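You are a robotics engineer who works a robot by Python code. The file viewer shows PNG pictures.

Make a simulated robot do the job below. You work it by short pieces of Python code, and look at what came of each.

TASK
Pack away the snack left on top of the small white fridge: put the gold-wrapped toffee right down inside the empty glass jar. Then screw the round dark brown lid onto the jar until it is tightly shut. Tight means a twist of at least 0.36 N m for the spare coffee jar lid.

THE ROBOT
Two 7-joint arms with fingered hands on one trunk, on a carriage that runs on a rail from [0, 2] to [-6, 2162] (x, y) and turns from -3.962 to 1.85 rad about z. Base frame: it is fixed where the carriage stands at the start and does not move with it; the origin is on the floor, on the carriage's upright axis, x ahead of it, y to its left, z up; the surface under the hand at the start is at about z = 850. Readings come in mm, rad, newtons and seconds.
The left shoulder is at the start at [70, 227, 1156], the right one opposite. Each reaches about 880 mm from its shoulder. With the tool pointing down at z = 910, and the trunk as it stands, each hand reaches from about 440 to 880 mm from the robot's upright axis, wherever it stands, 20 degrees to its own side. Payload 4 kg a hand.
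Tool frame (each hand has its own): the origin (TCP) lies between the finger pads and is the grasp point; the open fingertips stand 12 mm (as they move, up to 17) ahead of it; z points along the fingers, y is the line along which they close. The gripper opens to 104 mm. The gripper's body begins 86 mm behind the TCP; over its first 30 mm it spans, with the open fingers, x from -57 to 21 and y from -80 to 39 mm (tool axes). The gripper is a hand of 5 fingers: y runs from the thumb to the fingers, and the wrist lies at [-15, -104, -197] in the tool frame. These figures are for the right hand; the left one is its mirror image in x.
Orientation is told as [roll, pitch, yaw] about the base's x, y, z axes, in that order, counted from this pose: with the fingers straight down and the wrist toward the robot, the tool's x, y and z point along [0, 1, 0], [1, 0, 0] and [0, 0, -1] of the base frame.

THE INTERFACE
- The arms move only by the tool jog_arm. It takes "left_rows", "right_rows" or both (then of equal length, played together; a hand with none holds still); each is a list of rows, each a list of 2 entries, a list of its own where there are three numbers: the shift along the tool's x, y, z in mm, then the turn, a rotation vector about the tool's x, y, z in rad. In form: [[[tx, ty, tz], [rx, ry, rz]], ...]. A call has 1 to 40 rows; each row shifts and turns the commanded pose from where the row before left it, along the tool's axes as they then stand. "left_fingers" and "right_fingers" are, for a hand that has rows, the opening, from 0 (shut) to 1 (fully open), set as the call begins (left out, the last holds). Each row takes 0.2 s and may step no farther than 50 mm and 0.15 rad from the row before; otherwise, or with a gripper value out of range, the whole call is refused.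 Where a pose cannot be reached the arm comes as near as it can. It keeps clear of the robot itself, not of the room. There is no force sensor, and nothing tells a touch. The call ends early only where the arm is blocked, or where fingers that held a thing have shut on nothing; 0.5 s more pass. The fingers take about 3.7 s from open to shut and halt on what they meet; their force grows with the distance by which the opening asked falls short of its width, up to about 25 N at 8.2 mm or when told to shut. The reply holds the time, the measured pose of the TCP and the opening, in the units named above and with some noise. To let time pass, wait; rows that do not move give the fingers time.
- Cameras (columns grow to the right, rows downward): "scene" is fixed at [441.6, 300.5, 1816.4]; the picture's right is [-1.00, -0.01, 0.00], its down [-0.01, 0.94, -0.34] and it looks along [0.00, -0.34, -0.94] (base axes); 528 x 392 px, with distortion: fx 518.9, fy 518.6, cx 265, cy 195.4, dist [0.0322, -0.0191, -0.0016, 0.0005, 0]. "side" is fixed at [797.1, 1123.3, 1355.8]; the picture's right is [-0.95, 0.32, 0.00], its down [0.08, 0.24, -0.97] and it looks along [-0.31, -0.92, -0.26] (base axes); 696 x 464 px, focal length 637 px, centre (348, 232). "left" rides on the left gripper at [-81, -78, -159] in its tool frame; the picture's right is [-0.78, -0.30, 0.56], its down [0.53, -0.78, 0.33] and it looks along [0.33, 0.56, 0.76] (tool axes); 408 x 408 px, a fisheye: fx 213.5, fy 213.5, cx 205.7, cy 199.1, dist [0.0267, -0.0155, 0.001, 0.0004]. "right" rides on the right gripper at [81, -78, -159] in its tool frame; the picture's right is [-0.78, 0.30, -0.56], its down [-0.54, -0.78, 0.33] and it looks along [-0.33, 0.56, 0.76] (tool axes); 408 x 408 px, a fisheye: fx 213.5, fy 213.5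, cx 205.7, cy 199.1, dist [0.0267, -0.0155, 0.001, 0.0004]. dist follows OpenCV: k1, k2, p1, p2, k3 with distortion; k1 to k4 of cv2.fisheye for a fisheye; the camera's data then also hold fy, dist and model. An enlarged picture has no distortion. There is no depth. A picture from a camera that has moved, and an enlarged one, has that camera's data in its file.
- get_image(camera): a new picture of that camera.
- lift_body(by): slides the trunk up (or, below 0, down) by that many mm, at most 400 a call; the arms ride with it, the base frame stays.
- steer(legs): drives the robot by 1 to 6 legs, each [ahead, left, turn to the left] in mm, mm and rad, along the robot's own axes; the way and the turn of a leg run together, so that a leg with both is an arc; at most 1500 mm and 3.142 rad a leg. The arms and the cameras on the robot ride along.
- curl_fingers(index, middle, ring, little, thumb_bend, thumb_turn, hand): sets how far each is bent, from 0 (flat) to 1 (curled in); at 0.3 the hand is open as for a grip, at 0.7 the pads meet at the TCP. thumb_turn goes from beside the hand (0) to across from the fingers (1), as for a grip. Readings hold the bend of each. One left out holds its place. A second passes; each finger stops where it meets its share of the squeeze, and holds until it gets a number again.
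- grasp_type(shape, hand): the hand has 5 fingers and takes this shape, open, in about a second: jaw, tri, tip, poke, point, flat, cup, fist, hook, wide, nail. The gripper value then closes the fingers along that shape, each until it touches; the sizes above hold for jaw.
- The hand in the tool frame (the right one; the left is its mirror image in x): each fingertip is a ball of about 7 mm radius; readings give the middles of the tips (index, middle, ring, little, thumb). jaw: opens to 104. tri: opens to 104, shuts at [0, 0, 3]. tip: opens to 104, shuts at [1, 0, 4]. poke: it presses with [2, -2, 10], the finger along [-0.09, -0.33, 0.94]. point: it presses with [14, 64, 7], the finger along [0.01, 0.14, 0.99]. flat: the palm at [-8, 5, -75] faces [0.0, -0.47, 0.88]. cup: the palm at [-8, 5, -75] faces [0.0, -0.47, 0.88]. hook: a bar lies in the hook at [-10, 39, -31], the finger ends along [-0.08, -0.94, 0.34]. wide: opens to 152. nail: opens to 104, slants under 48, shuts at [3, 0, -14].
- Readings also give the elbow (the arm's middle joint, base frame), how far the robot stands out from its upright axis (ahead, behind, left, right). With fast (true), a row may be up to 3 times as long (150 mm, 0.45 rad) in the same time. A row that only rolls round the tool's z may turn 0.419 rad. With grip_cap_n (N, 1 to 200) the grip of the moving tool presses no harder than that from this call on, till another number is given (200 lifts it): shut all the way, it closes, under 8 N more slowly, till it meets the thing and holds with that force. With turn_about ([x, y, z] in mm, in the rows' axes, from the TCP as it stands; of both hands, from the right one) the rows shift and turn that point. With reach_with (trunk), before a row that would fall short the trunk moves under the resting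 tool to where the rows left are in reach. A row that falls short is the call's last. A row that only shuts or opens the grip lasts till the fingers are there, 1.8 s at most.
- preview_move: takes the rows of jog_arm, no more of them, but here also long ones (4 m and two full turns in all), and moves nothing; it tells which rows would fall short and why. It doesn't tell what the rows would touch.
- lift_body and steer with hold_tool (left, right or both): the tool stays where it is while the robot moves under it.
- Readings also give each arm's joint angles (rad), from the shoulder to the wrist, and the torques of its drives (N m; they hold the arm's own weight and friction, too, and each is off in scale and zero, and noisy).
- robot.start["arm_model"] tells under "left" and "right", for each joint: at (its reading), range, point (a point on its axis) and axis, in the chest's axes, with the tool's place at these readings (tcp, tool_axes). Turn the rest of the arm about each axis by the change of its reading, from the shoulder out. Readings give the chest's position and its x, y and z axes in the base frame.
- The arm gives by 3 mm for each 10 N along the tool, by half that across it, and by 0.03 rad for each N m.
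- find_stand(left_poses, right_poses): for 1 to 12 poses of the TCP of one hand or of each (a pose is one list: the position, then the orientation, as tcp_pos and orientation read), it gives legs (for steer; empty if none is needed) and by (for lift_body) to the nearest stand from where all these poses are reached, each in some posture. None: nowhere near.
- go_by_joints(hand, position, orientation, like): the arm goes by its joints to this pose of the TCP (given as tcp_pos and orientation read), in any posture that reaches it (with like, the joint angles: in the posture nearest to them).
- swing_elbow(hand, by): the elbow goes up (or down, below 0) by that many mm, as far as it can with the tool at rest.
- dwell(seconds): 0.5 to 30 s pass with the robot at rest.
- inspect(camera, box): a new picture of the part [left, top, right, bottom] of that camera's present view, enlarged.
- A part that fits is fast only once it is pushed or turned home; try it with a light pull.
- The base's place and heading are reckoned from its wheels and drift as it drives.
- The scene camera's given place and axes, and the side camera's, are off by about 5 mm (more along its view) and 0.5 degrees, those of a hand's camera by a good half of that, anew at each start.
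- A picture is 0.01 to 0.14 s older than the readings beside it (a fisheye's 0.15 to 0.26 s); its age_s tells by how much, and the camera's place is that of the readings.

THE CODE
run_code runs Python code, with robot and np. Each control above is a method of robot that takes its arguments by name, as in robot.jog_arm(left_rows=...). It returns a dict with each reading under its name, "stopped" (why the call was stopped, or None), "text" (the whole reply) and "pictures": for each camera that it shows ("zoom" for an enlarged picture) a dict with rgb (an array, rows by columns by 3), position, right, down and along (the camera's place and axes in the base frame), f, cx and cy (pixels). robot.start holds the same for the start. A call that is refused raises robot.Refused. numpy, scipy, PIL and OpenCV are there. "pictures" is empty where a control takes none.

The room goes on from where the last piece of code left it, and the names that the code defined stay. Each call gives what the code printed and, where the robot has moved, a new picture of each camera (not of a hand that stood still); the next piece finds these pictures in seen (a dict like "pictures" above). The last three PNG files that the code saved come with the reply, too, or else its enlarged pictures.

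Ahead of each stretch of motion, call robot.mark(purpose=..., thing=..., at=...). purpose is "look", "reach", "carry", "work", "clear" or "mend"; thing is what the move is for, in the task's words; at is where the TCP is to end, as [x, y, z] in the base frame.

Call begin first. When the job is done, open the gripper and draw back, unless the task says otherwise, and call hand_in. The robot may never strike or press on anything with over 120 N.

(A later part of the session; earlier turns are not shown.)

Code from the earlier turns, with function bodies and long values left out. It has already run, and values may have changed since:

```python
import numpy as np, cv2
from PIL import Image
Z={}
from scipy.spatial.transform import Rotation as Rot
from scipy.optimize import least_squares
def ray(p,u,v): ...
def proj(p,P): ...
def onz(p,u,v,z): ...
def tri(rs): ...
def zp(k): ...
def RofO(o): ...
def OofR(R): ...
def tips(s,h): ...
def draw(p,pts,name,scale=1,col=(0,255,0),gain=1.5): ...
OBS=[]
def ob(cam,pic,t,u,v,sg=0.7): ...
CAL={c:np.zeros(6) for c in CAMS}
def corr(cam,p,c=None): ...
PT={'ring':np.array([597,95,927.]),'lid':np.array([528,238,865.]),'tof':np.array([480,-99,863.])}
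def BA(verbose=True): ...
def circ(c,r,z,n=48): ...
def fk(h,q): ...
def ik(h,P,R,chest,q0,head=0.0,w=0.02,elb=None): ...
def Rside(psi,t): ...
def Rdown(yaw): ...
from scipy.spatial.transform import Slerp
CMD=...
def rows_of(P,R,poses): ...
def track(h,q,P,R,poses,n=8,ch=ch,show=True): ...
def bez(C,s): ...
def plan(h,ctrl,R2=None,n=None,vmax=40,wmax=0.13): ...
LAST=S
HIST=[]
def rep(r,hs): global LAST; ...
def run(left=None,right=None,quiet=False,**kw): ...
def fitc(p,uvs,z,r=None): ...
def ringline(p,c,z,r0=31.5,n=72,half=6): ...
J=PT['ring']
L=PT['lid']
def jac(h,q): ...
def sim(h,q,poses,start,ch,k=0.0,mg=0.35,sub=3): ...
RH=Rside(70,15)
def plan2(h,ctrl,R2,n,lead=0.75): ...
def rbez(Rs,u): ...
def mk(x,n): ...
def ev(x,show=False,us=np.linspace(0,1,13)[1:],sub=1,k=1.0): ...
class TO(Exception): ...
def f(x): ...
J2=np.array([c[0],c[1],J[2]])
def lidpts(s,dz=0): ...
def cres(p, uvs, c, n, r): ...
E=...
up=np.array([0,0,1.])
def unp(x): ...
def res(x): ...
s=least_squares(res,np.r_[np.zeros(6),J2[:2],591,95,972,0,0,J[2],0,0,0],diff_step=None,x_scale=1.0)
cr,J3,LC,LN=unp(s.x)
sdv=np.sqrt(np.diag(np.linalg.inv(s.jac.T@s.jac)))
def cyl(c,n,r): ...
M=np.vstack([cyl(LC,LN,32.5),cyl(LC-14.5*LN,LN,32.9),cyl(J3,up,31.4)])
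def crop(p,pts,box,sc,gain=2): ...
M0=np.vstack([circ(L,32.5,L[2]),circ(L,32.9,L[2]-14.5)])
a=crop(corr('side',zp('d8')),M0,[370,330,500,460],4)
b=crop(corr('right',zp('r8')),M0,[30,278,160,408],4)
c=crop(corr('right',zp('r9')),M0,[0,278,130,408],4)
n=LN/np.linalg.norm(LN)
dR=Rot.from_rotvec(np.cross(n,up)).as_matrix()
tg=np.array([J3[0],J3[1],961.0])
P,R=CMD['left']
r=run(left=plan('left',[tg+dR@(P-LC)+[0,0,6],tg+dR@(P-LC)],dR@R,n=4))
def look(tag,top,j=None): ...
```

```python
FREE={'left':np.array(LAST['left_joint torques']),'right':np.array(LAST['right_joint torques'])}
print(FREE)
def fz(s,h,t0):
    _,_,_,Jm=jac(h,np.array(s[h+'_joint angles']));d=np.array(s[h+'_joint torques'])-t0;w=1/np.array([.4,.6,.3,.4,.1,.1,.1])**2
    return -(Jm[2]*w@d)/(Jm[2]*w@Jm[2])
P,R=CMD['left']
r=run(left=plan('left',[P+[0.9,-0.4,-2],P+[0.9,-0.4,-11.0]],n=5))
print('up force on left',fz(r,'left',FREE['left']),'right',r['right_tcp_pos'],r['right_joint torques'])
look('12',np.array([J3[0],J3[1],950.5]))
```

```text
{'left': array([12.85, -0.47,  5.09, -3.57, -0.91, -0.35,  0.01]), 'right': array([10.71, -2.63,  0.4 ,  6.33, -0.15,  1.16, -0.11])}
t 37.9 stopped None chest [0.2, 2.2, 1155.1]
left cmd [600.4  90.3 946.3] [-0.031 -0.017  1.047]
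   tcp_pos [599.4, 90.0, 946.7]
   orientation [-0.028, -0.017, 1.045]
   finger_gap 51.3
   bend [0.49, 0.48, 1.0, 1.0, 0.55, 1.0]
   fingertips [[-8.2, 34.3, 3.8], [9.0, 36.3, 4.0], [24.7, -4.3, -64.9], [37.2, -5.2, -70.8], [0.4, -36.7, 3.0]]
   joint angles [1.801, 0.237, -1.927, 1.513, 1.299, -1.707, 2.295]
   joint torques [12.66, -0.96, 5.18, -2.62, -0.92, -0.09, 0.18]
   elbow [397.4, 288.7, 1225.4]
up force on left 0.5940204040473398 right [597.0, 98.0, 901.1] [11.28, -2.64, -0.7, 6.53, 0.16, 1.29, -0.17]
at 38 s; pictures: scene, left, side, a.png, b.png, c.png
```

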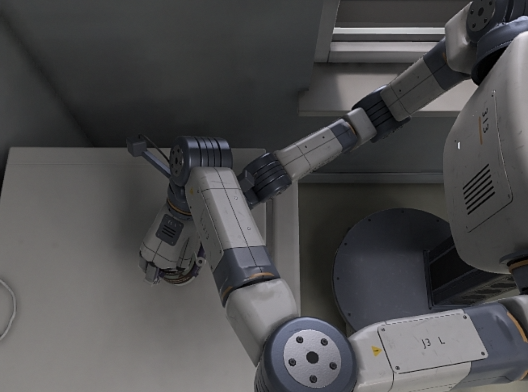

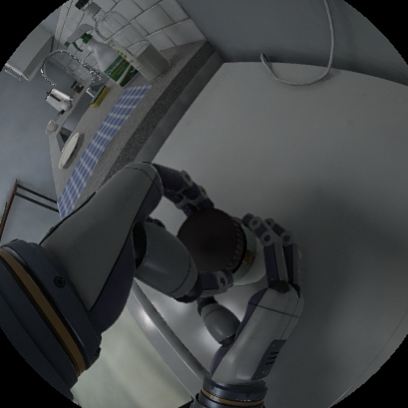

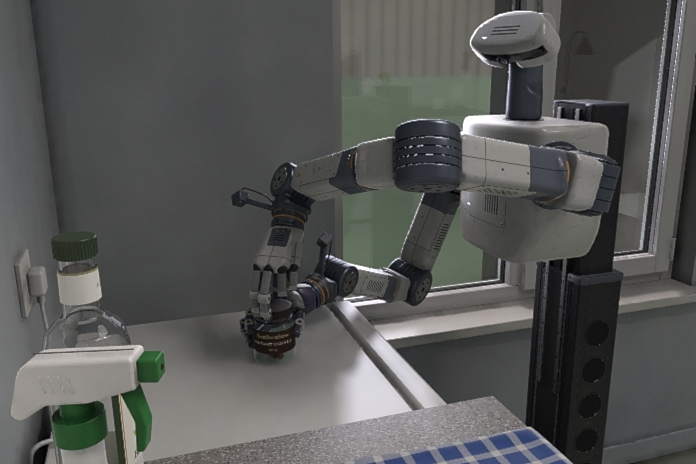

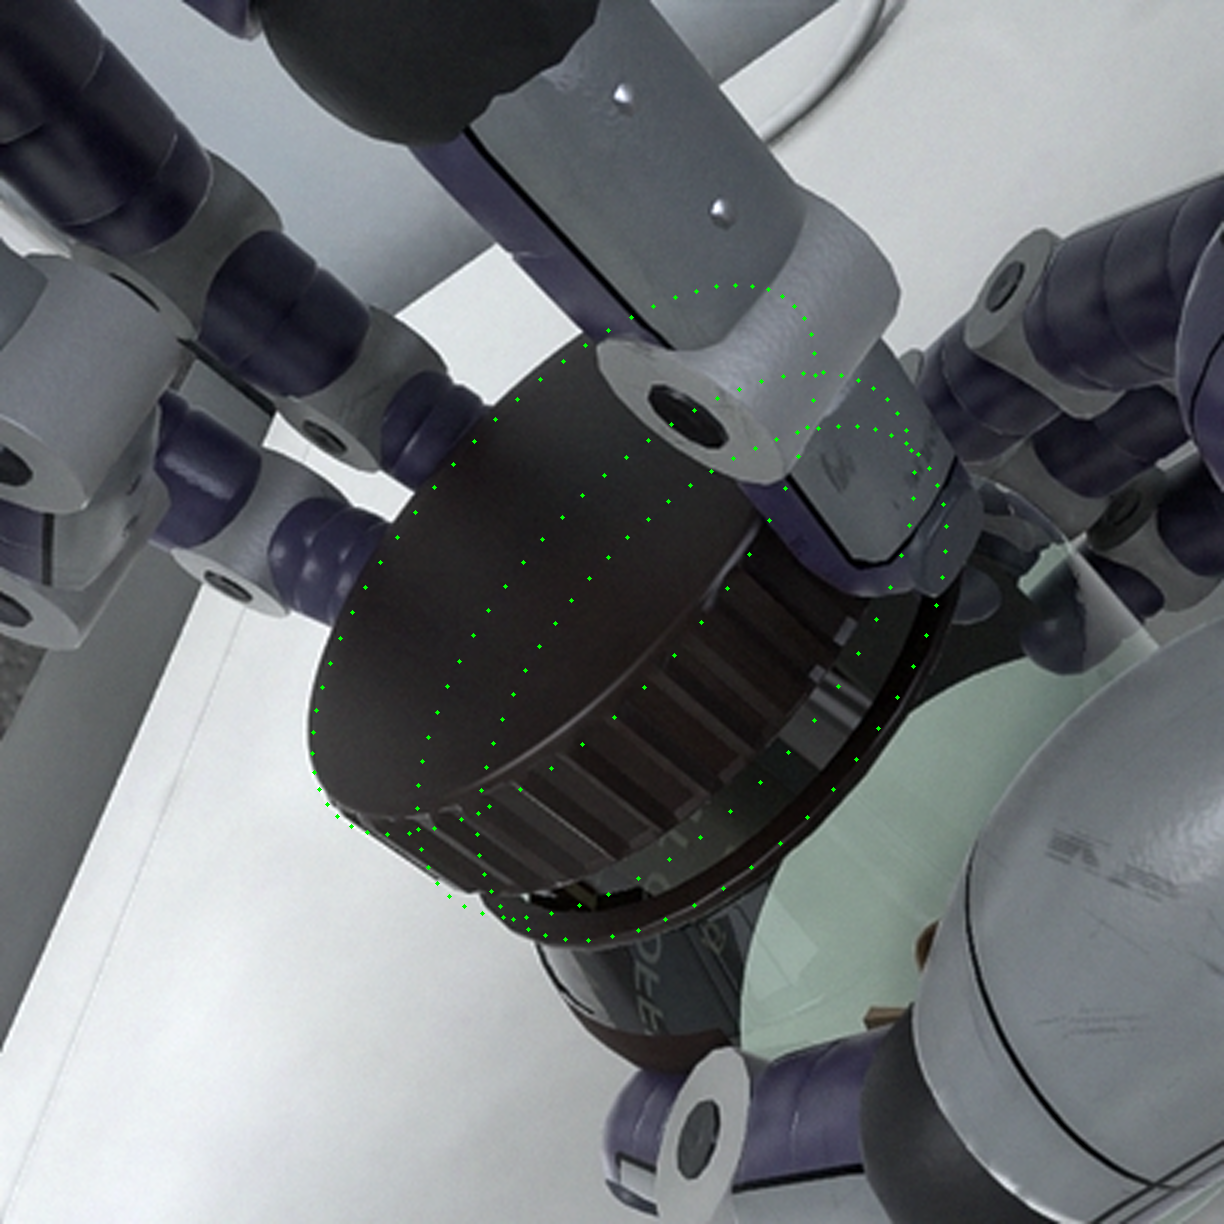

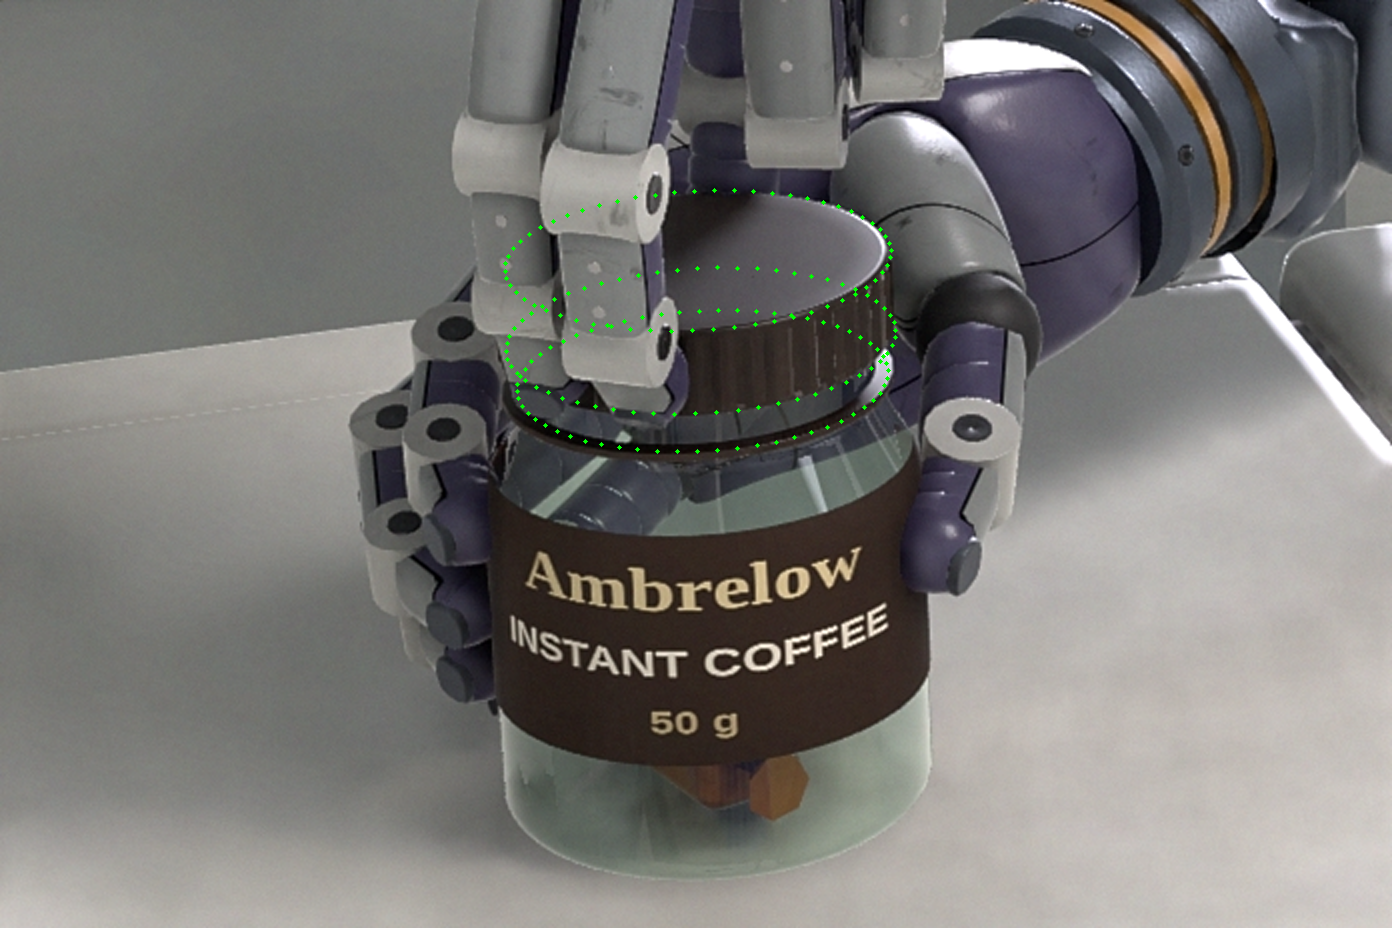

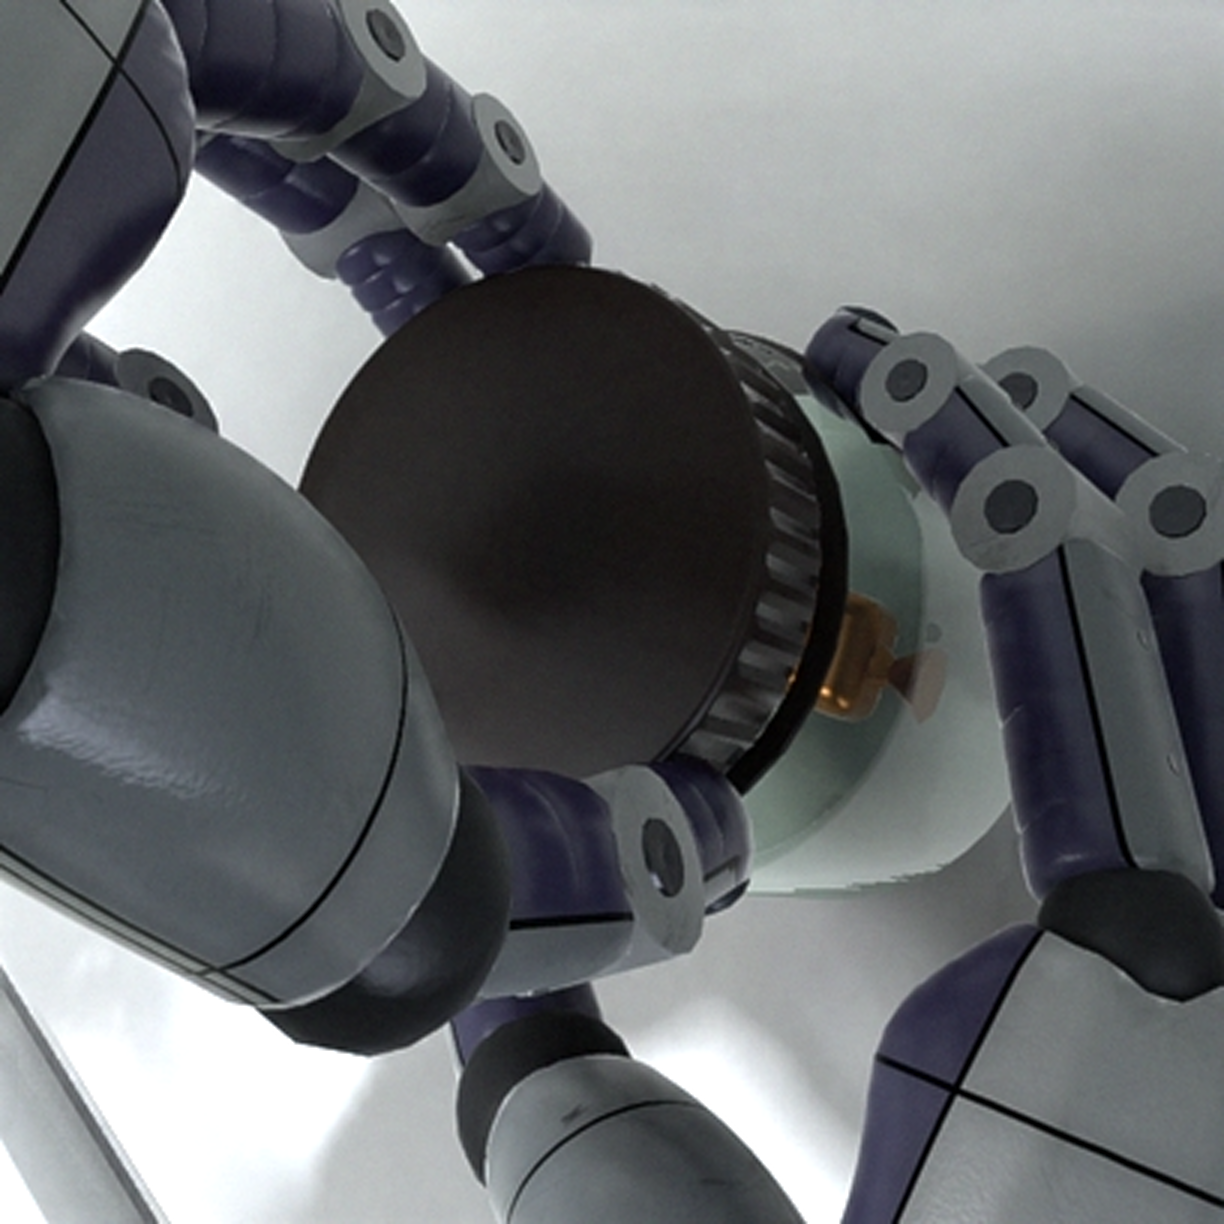

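```python
FREE['left']=(FREE['left']+np.array(LAST['left_joint torques']))/2
P,R=CMD['left']
r=run(left=plan('left',[P+[0,0,-3.0]],n=2))
print('up force on left',fz(r,'left',FREE['left']),'right',r['right_tcp_pos'],r['right_joint torques'])
print([l for l in LAST['text'].split('\n') if 'allow' in l])
look('13',np.array([J3[0]+.4,J3[1],947.5]))
```

```text
t 38.6 stopped None chest [-1.4, 2.5, 1154.0]
left cmd [600.4  90.3 943.3] [-0.031 -0.017  1.047]
   tcp_pos [599.5, 89.9, 945.8]
   orientation [-0.03, -0.018, 1.046]
   finger_gap 51.3
   bend [0.49, 0.48, 1.0, 1.0, 0.55, 1.0]
   fingertips [[-8.2, 34.3, 3.8], [9.0, 36.3, 4.0], [24.7, -4.3, -64.9], [37.2, -5.2, -70.8], [0.4, -36.7, 3.0]]
   joint angles [1.798, 0.237, -1.927, 1.513, 1.295, -1.707, 2.297]
   joint torques [10.32, -1.02, 4.2, -2.58, -0.42, 0.29, 0.16]
   elbow [399.7, 287.8, 1224.2]
up force on left 4.950728127076825 right [596.6, 98.0, 901.1] [11.31, -4.71, -0.75, 7.57, 0.08, 1.5, -0.14]
["left joints allow a turn about the tool's z of: [4.538, -1.222]"]
at 39 s; pictures: scene, side, a.png, b.png, c.png
```

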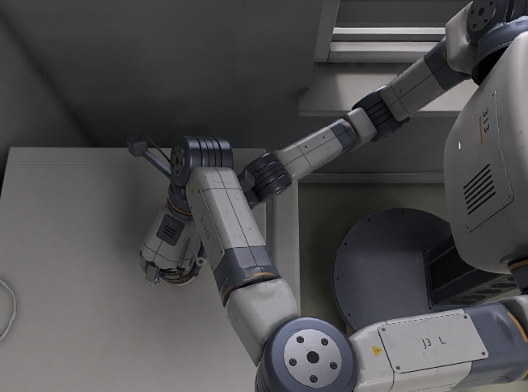

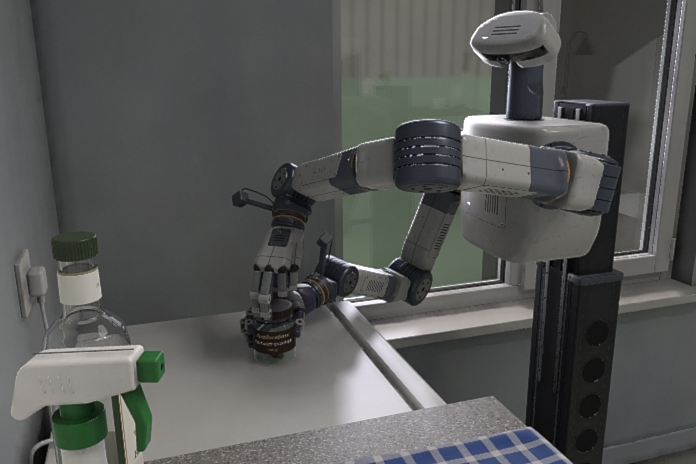

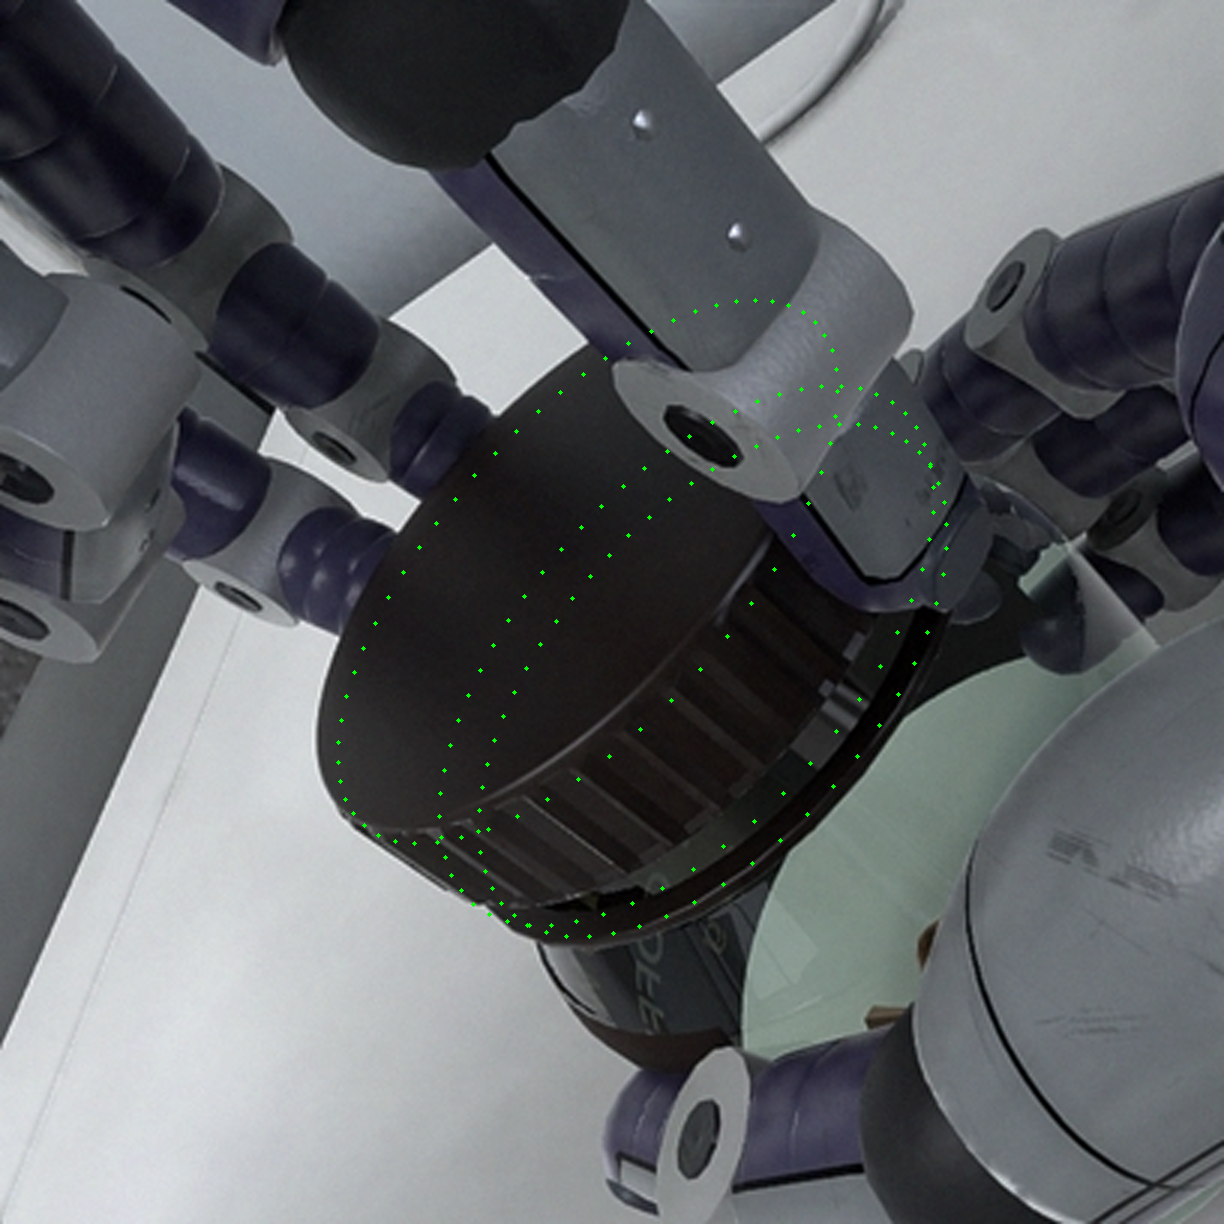

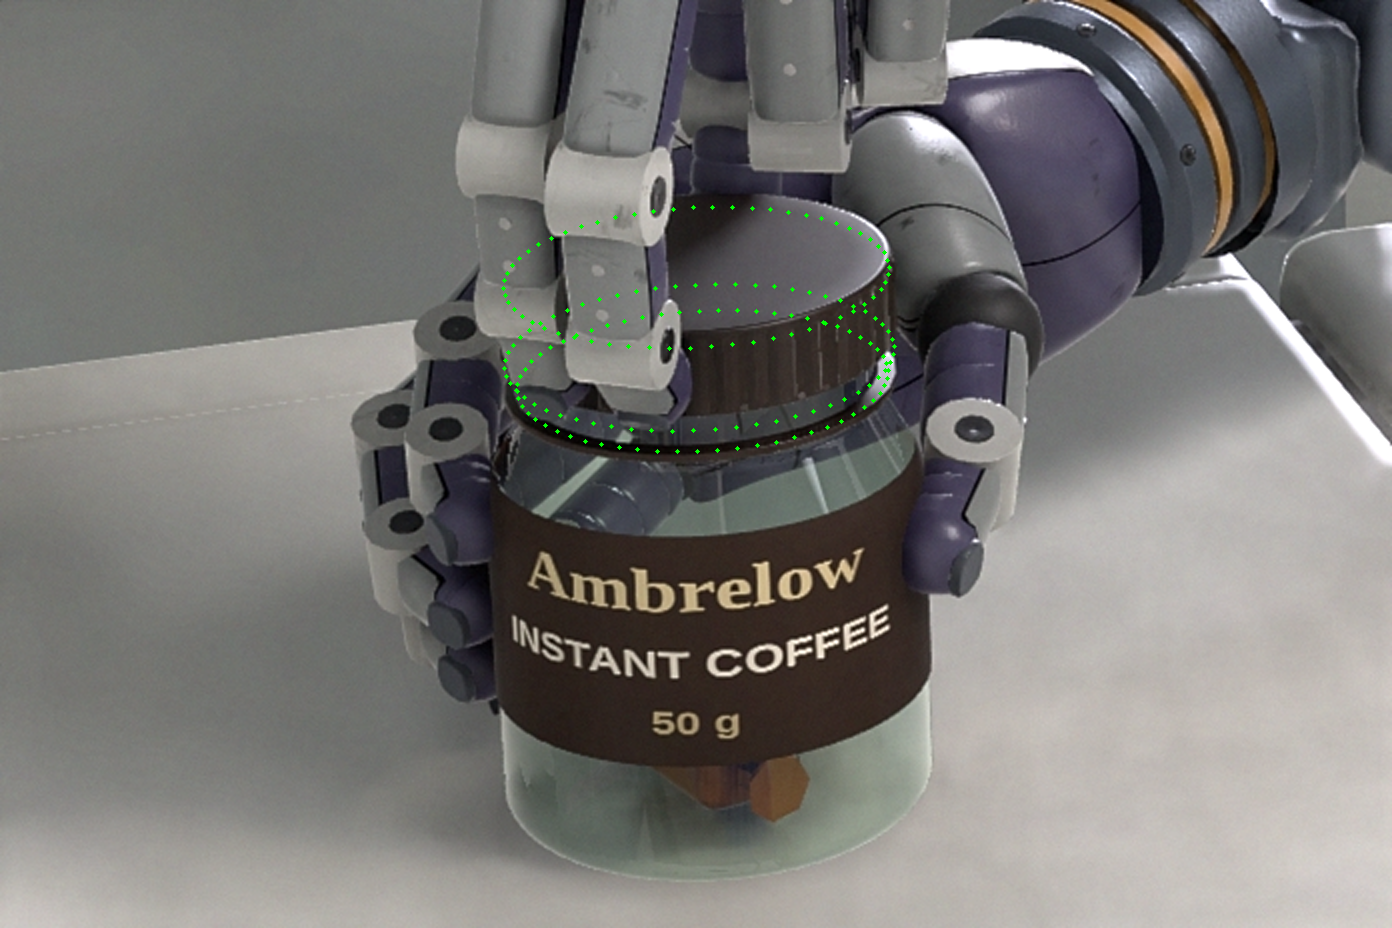

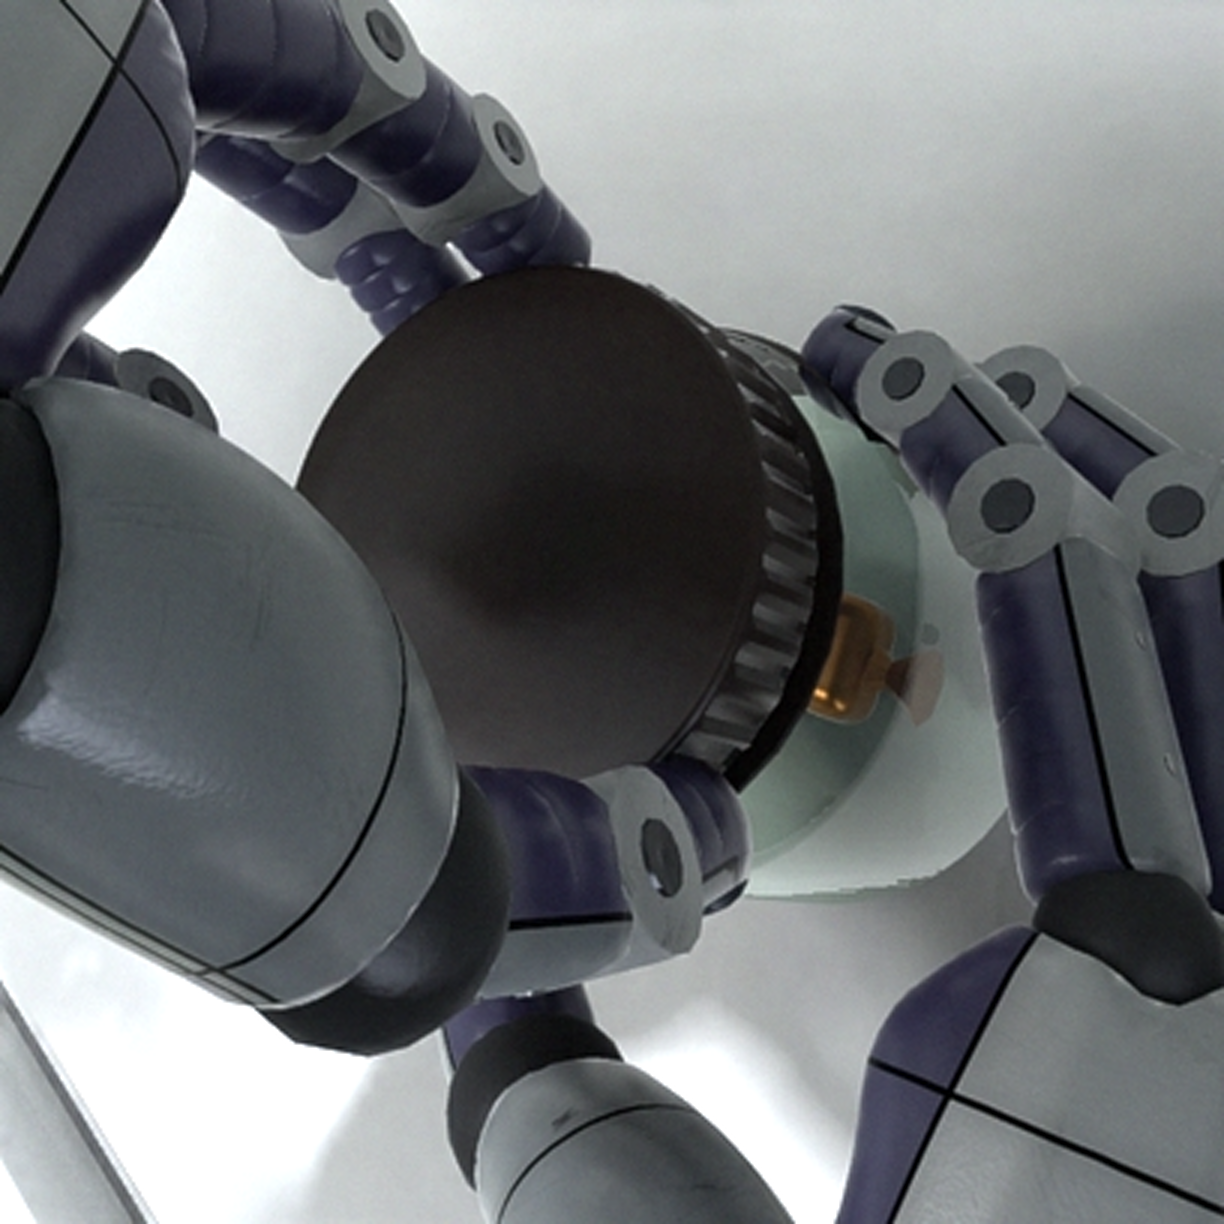

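```python
pip,e1=tri([ray(corr('left',zp('l13')),1008/3,503/3),ray(corr('side',zp('d13')),457/2,327/2),ray(corr('scene',zp('s9')),328/2,190/2)])
mcp,e2=tri([ray(corr('left',zp('l13')),1135/3,945/3),ray(corr('side',zp('d9')),578/2,152/2)])
print(pip.round(1),e1,np.linalg.norm(pip[:2]-J3[:2]),mcp.round(1),e2,np.linalg.norm(mcp[:2]-J3[:2]))
pc=pip-8*RH[:,0]
for s_ in np.linspace(0,1,6):
    q=pc+(mcp-pc)*s_;d=q[:2]-J3[:2];print('az',round(np.degrees(np.arctan2(d[1],d[0]))),'r',round(np.linalg.norm(d),1),'z',round(q[2],1))
def screw(deg,dz,n,a0,a1=None,ease=True):
    P,R=CMD['left'];a0=np.array([a0[0],a0[1],0.]);a1=a0 if a1 is None else np.array([a1[0],a1[1],0.]);out=[]
    w=np.ones(n)
    if ease and n>=6: w[[0,-1]]=.35;w[[1,-2]]=.75
    for u in np.cumsum(w)/w.sum():
        Q=Rot.from_euler('z',-np.radians(deg)*u).as_matrix()
        out.append((a0+(a1-a0)*min(1,u*2)+Q@(P-a0)+[0,0,dz*u],Q@R))
    return out
A0=CMD['left'][0]+CMD['left'][1]@[5.6,-0.4,0];AX=np.array([594.6,93.4])
ps=screw(220,-1.6,20,A0,AX)
for i,(q,pts) in enumerate(sim('left',LAST['left_joint angles'],ps,CMD['left'],np.array(LAST['chest position']),1,.27)):
    print(round(np.degrees(OofR(ps[i][1])[2])),q.round(2),pts[3].round())
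print(np.array(rows_of(*CMD['left'],ps))[5])
print(robot.preview_move(left_rows=rows_of(*CMD['left'],ps))['text'])
```

```text
[629.2  54.3 927.9] [0.0, 0.0, 0.1] 52.56208255843331 [600.9  19.5 934.8] [0.0, 0.0] 74.07708630322095
az -50 r 53.6 z 920.2
az -59 r 55.7 z 923.1
az -66 r 58.9 z 926.0
az -73 r 63.2 z 929.0
az -79 r 68.3 z 931.9
az -85 r 74.1 z 934.8
56 [ 1.8   0.25 -1.93  1.54  1.27 -1.67  2.25] [ 395.  294. 1224.]
47 [ 1.82  0.3  -1.94  1.61  1.21 -1.59  2.15] [ 391.  309. 1228.]
35 [ 1.83  0.36 -1.95  1.7   1.15 -1.48  2.  ] [ 384.  330. 1231.]
23 [ 1.84  0.42 -1.96  1.76  1.09 -1.35  1.85] [ 376.  351. 1232.]
10 [ 1.85  0.49 -1.97  1.8   1.05 -1.21  1.67] [ 367.  371. 1231.]
-2 [ 1.85  0.55 -1.97  1.83  1.05 -1.07  1.46] [ 358.  390. 1229.]
-14 [ 1.85  0.61 -1.98  1.82  1.11 -0.92  1.22] [ 350.  406. 1226.]
-26 [ 1.85  0.64 -1.99  1.8   1.23 -0.78  0.92] [ 343.  417. 1224.]
-38 [ 1.84  0.67 -1.98  1.75  1.43 -0.69  0.54] [ 339.  424. 1219.]
-50 [ 1.79  0.68 -1.92  1.68  1.68 -0.68  0.1 ] [ 339.  428. 1206.]
-62 [ 1.71  0.68 -1.82  1.59  1.89 -0.77 -0.29] [ 342.  427. 1188.]
-74 [ 1.65  0.66 -1.73  1.49  2.04 -0.9  -0.62] [ 349.  420. 1172.]
-86 [ 1.6   0.61 -1.67  1.38  2.13 -1.05 -0.9 ] [ 358.  407. 1160.]
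-98 [ 1.57  0.55 -1.63  1.25  2.2  -1.22 -1.13] [ 369.  389. 1154.]
-110 [ 1.56  0.48 -1.61  1.13  2.23 -1.38 -1.35] [ 380.  366. 1150.]
-123 [ 1.56  0.39 -1.6   0.99  2.24 -1.55 -1.55] [ 390.  340. 1148.]
-135 [ 1.56  0.31 -1.61  0.86  2.23 -1.7  -1.75] [ 399.  311. 1149.]
-147 [ 1.56  0.21 -1.63  0.73  2.2  -1.84 -1.96] [ 405.  280. 1150.]
-156 [ 1.57  0.15 -1.67  0.64  2.18 -1.93 -2.13] [ 408.  257. 1153.]
-160 [ 1.58  0.11 -1.71  0.6   2.18 -1.96 -2.22] [ 409.  246. 1155.]
[[ 0.12775997 -1.25252573  0.06226531]
 [ 0.00649165 -0.0036643   0.21084213]]
every row is in reach
left fingertips at the last pose, as now bent (base frame): [[557.0, 94.0, 938.0], [561.0, 78.0, 937.0], [606.0, 75.0, 1005.0], [612.0, 64.0, 1010.0], [626.0, 111.0, 937.0]]
at 39 s; pictures: scene, side
```

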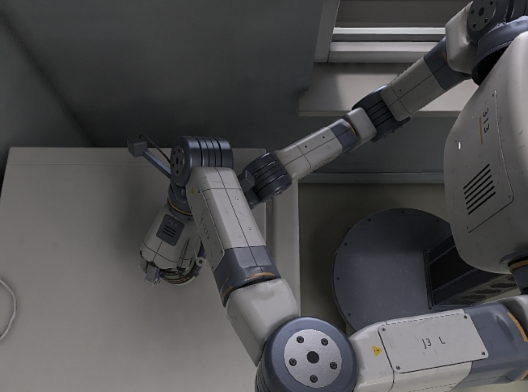

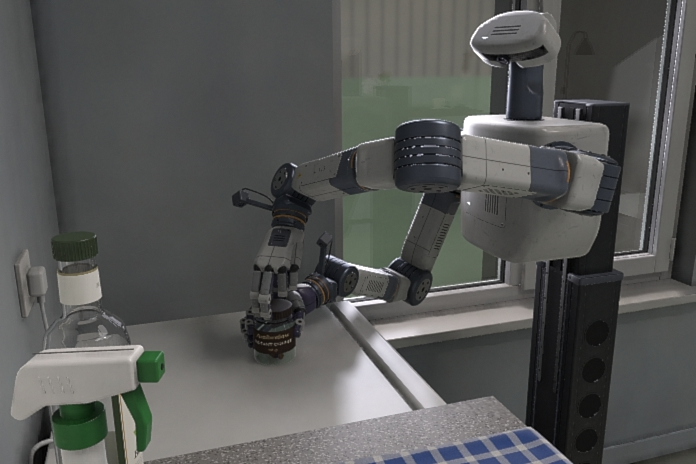

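```python
ps=screw(220,-1.6,29,A0,AX)
print(np.linalg.norm(np.array(rows_of(*CMD['left'],ps)),axis=2).max(0))
robot.mark(purpose='work',thing='round dark brown lid',at=ps[-1][0].tolist())
r=run(left=ps)
print('right',r['right_tcp_pos'],r['right_orientation'],r['right_joint torques'],r['right_fingertips'])
look('14',np.array([J3[0],J3[1],948.2]))
```

```text
[0.86711297 0.14116634]
t 44.8 stopped None chest [-1.6, 2.1, 1154.3]
left cmd [592.3  98.5 941.7] [-0.031 -0.017 -2.792]
   tcp_pos [591.4, 97.2, 943.5]
   orientation [-0.027, -0.019, -2.787]
   finger_gap 51.0
   bend [0.49, 0.48, 1.0, 1.0, 0.54, 1.0]
   fingertips [[-9.0, 33.8, 4.1], [8.1, 35.7, 4.0], [24.7, -4.3, -64.9], [37.2, -5.2, -70.8], [0.4, -36.7, 3.0]]
   joint angles [1.562, 0.131, -1.625, 0.627, 2.121, -1.974, -2.185]
   joint torques [14.2, -1.12, 2.71, -1.06, 0.21, -0.68, 0.09]
   elbow [409.6, 250.0, 1150.4]
right [596.5, 98.5, 900.8] [1.305, -0.002, -0.347] [12.54, -2.78, 1.65, 7.42, -0.07, 1.52, 0.11] [[5.8, 36.1, 3.6], [-10.6, 38.4, 3.9], [-26.4, 37.6, 0.2], [-42.0, 35.3, -12.8], [0.6, -41.2, 2.5]]
at 45 s; pictures: scene, left, side, a.png, b.png, c.png
```

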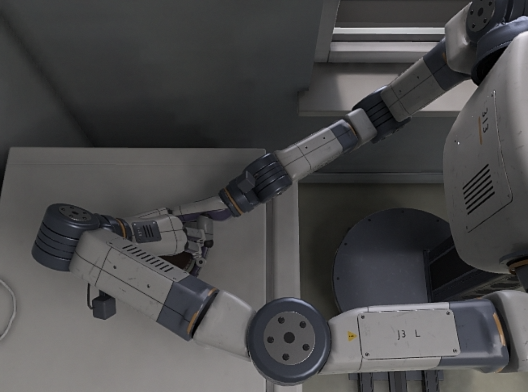

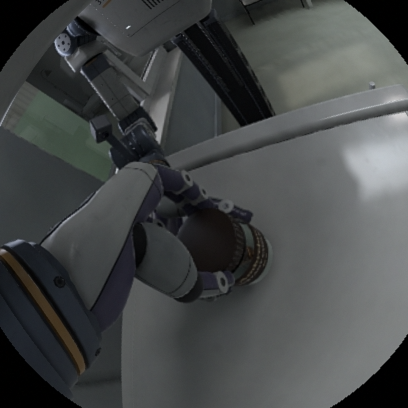

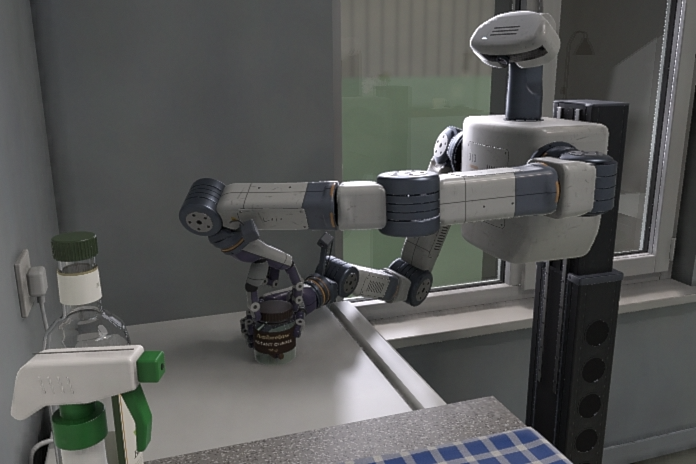

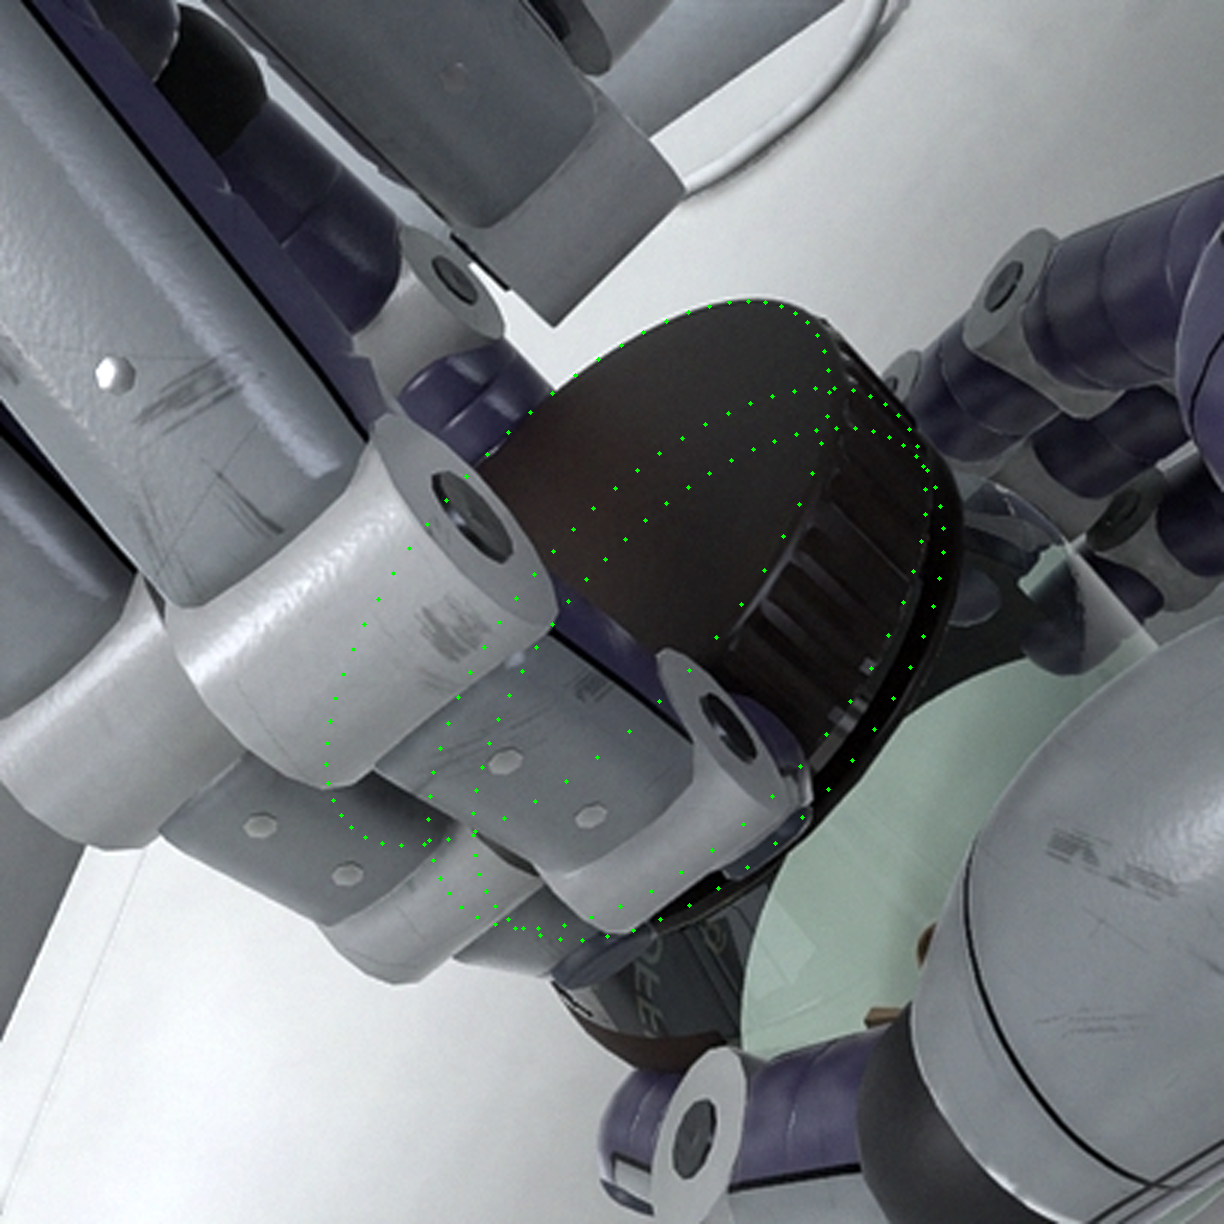

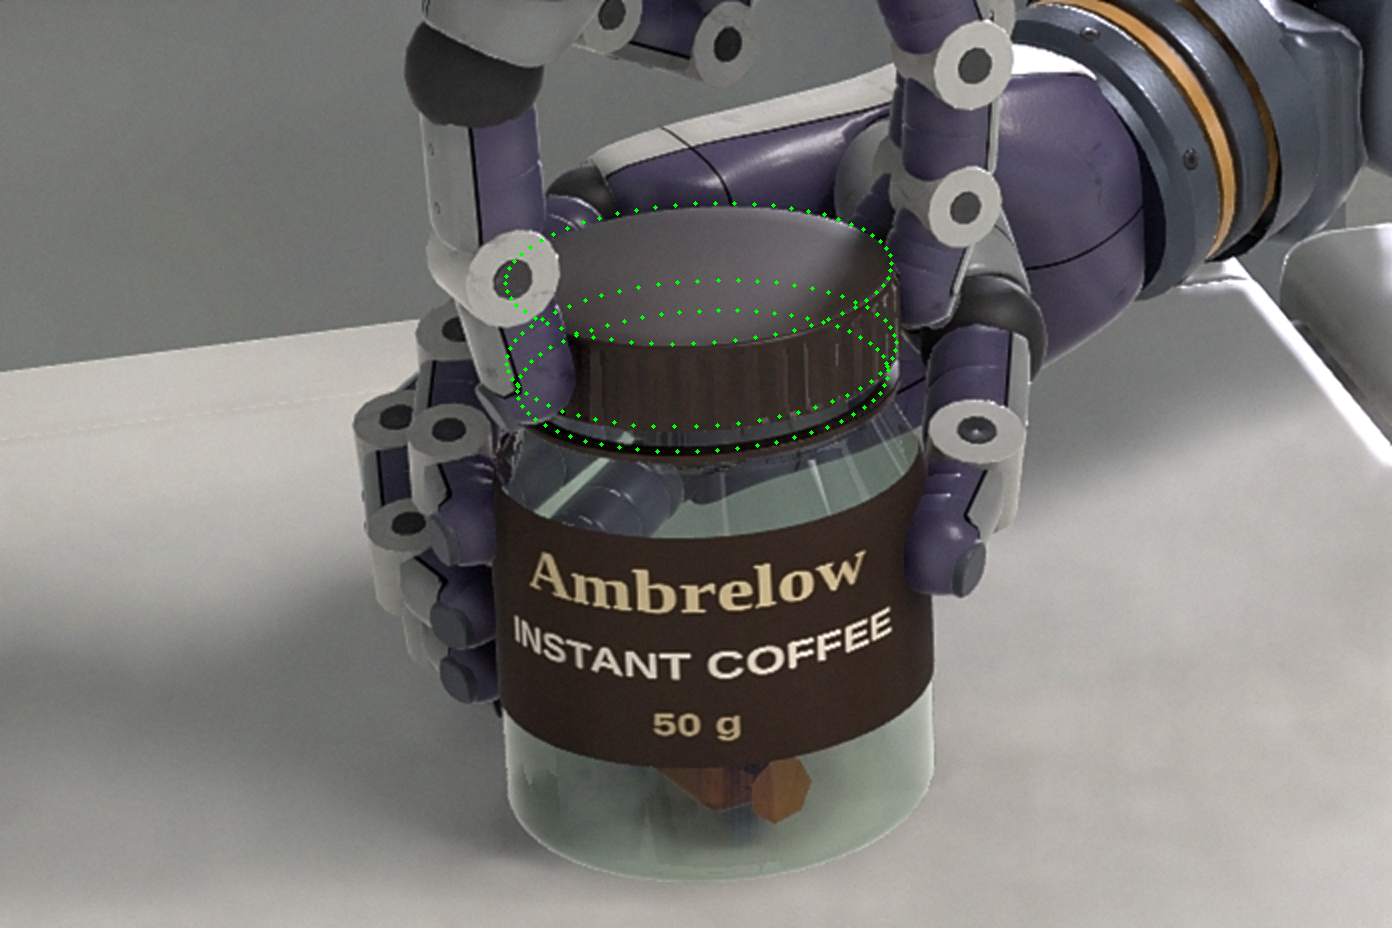

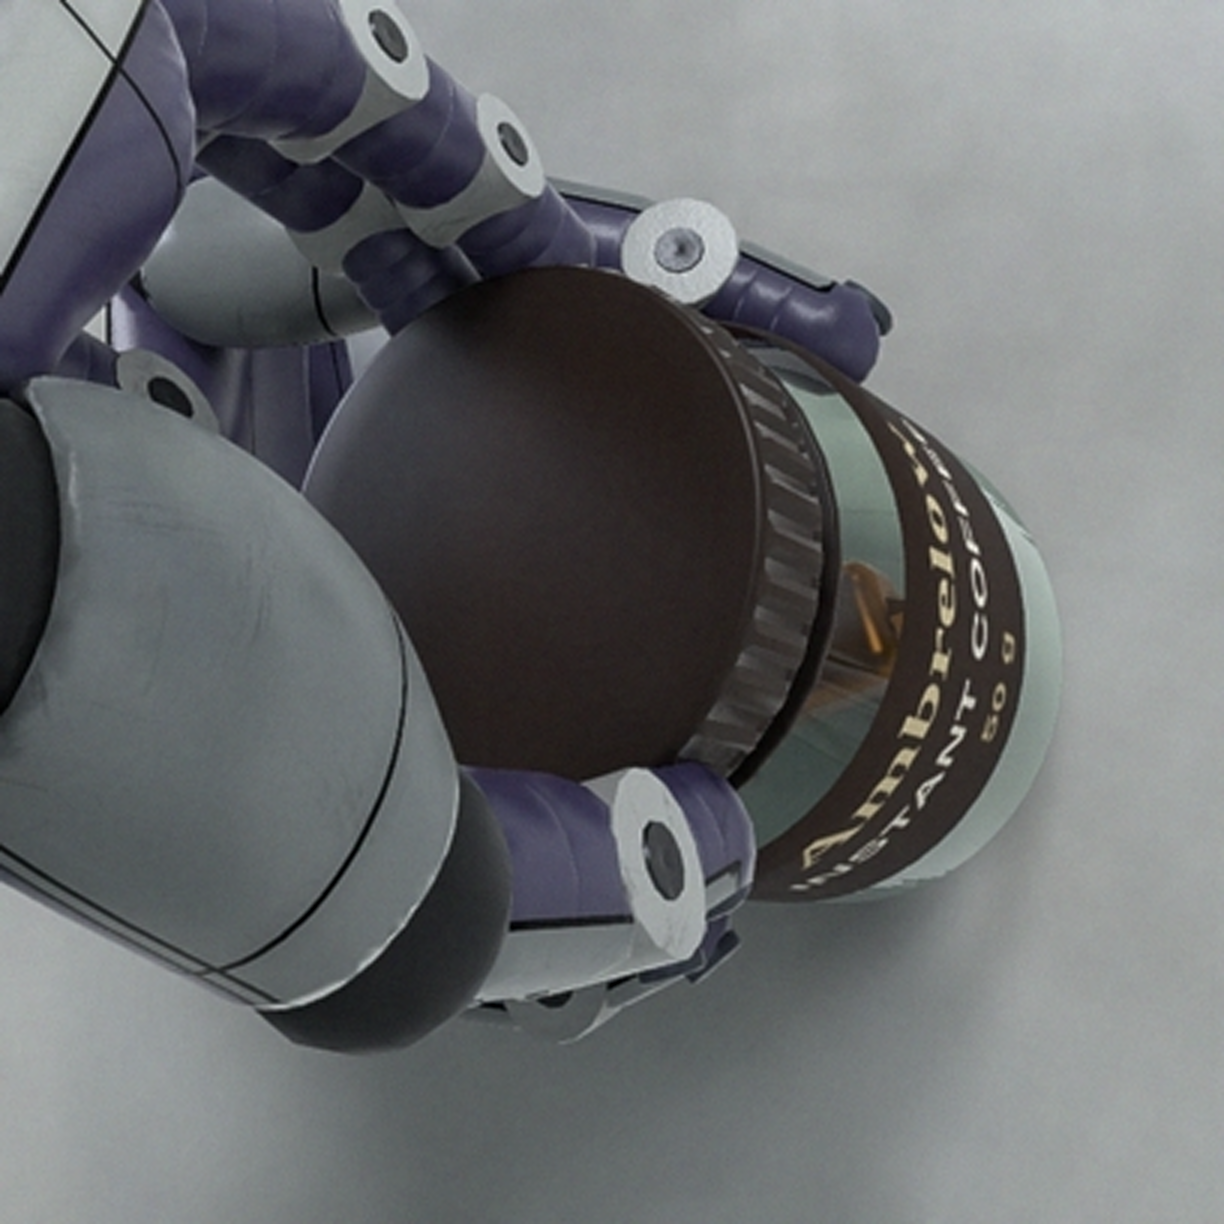

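```python
AX=np.array([595.1,93.1]);G2=np.array([AX[0],AX[1]-0.2,945.8])
robot.mark(purpose='work',thing='round dark brown lid',at=G2.tolist())
r=run(left=[CMD['left']],left_fingers=0.73)
P,R=CMD['left'];top=G2+[0,0,7]
yaws=[-156,-148]+list(np.linspace(-148,53,12)[1:])+[61,65]
ps=[((P+top)/2,Slerp([0,1],Rot.from_matrix([Rot.from_euler('z',np.radians(4)).as_matrix()@R,Rdown(-156)]))(.6).as_matrix()),(top,Rdown(-148))]+[(top,Rdown(y)) for y in yaws[2:-2]]+[(G2+[0,0,3],Rdown(61)),(G2,Rdown(65))]
print(np.array(rows_of(*CMD['left'],ps)).reshape(-1,6).round(3))
assert r['left_finger_gap']>70
r=run(left=ps)
FREE2=np.array(r['left_joint torques']);FREER=np.array(r['right_joint torques']);print(FREER)
look('15',np.array([J3[0],J3[1],947.9]))
draw(corr('left',zp('l15')),lidpts(LAST,-0.8),'c.png',3,gain=2)
```

```text
t 46.1 stopped None chest [-1.6, 2.2, 1154.4]
left cmd [592.3  98.5 941.7] [-0.031 -0.017 -2.792]
   tcp_pos [592.5, 99.5, 942.7]
   orientation [-0.03, -0.018, -2.788]
   finger_gap 76.1
   bend [0.4, 0.41, 0.96, 0.97, 0.41, 0.99]
   fingertips [[-9.3, 45.4, 3.9], [8.6, 44.7, 3.9], [25.6, -5.7, -57.3], [36.6, -8.2, -63.1], [0.2, -46.0, 2.6]]
   joint angles [1.562, 0.131, -1.628, 0.628, 2.119, -1.974, -2.187]
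   joint torques [15.68, -1.0, 4.01, -1.08, 0.68, -0.38, 0.1]
   elbow [409.6, 250.0, 1150.4]
[[ 2.946 -0.251 -5.659  0.009  0.019 -0.07 ]
 [ 3.067 -0.091 -5.599  0.006  0.013 -0.14 ]
 [ 0.     0.     0.     0.     0.    -0.319]
 [ 0.     0.     0.     0.     0.    -0.319]
 [ 0.     0.     0.     0.     0.    -0.319]
 [ 0.     0.     0.     0.     0.    -0.319]
 [ 0.     0.     0.     0.     0.    -0.319]
 [ 0.     0.     0.     0.     0.    -0.319]
 [ 0.     0.     0.     0.     0.    -0.319]
 [ 0.     0.     0.     0.     0.    -0.319]
 [ 0.     0.     0.     0.     0.    -0.319]
 [ 0.     0.     0.     0.     0.    -0.319]
 [ 0.     0.     0.     0.     0.    -0.319]
 [ 0.     0.     4.     0.     0.    -0.14 ]
 [ 0.     0.     3.     0.     0.    -0.07 ]]
t 49.8 stopped None chest [1.3, 1.1, 1155.5]
left cmd [595.1  92.9 945.8] [0.    0.    1.134]
   tcp_pos [595.1, 92.6, 947.2]
   orientation [0.002, 0.0, 1.134]
   finger_gap 76.0
   bend [0.4, 0.41, 0.95, 0.96, 0.42, 0.99]
   fingertips [[-9.3, 45.4, 3.9], [8.5, 45.3, 4.4], [25.7, -7.0, -54.7], [36.2, -9.0, -61.3], [0.2, -46.0, 2.6]]
   joint angles [1.833, 0.204, -1.974, 1.463, 1.407, -1.712, 2.335]
   joint torques [12.93, -0.69, 4.87, -4.34, -0.72, -0.44, 0.02]
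   elbow [399.6, 278.1, 1232.1]
[11.79 -2.14  0.55  6.4  -0.11  1.15 -0.1 ]
at 50 s; pictures: scene, left, side, a.png, b.png, c.png
```

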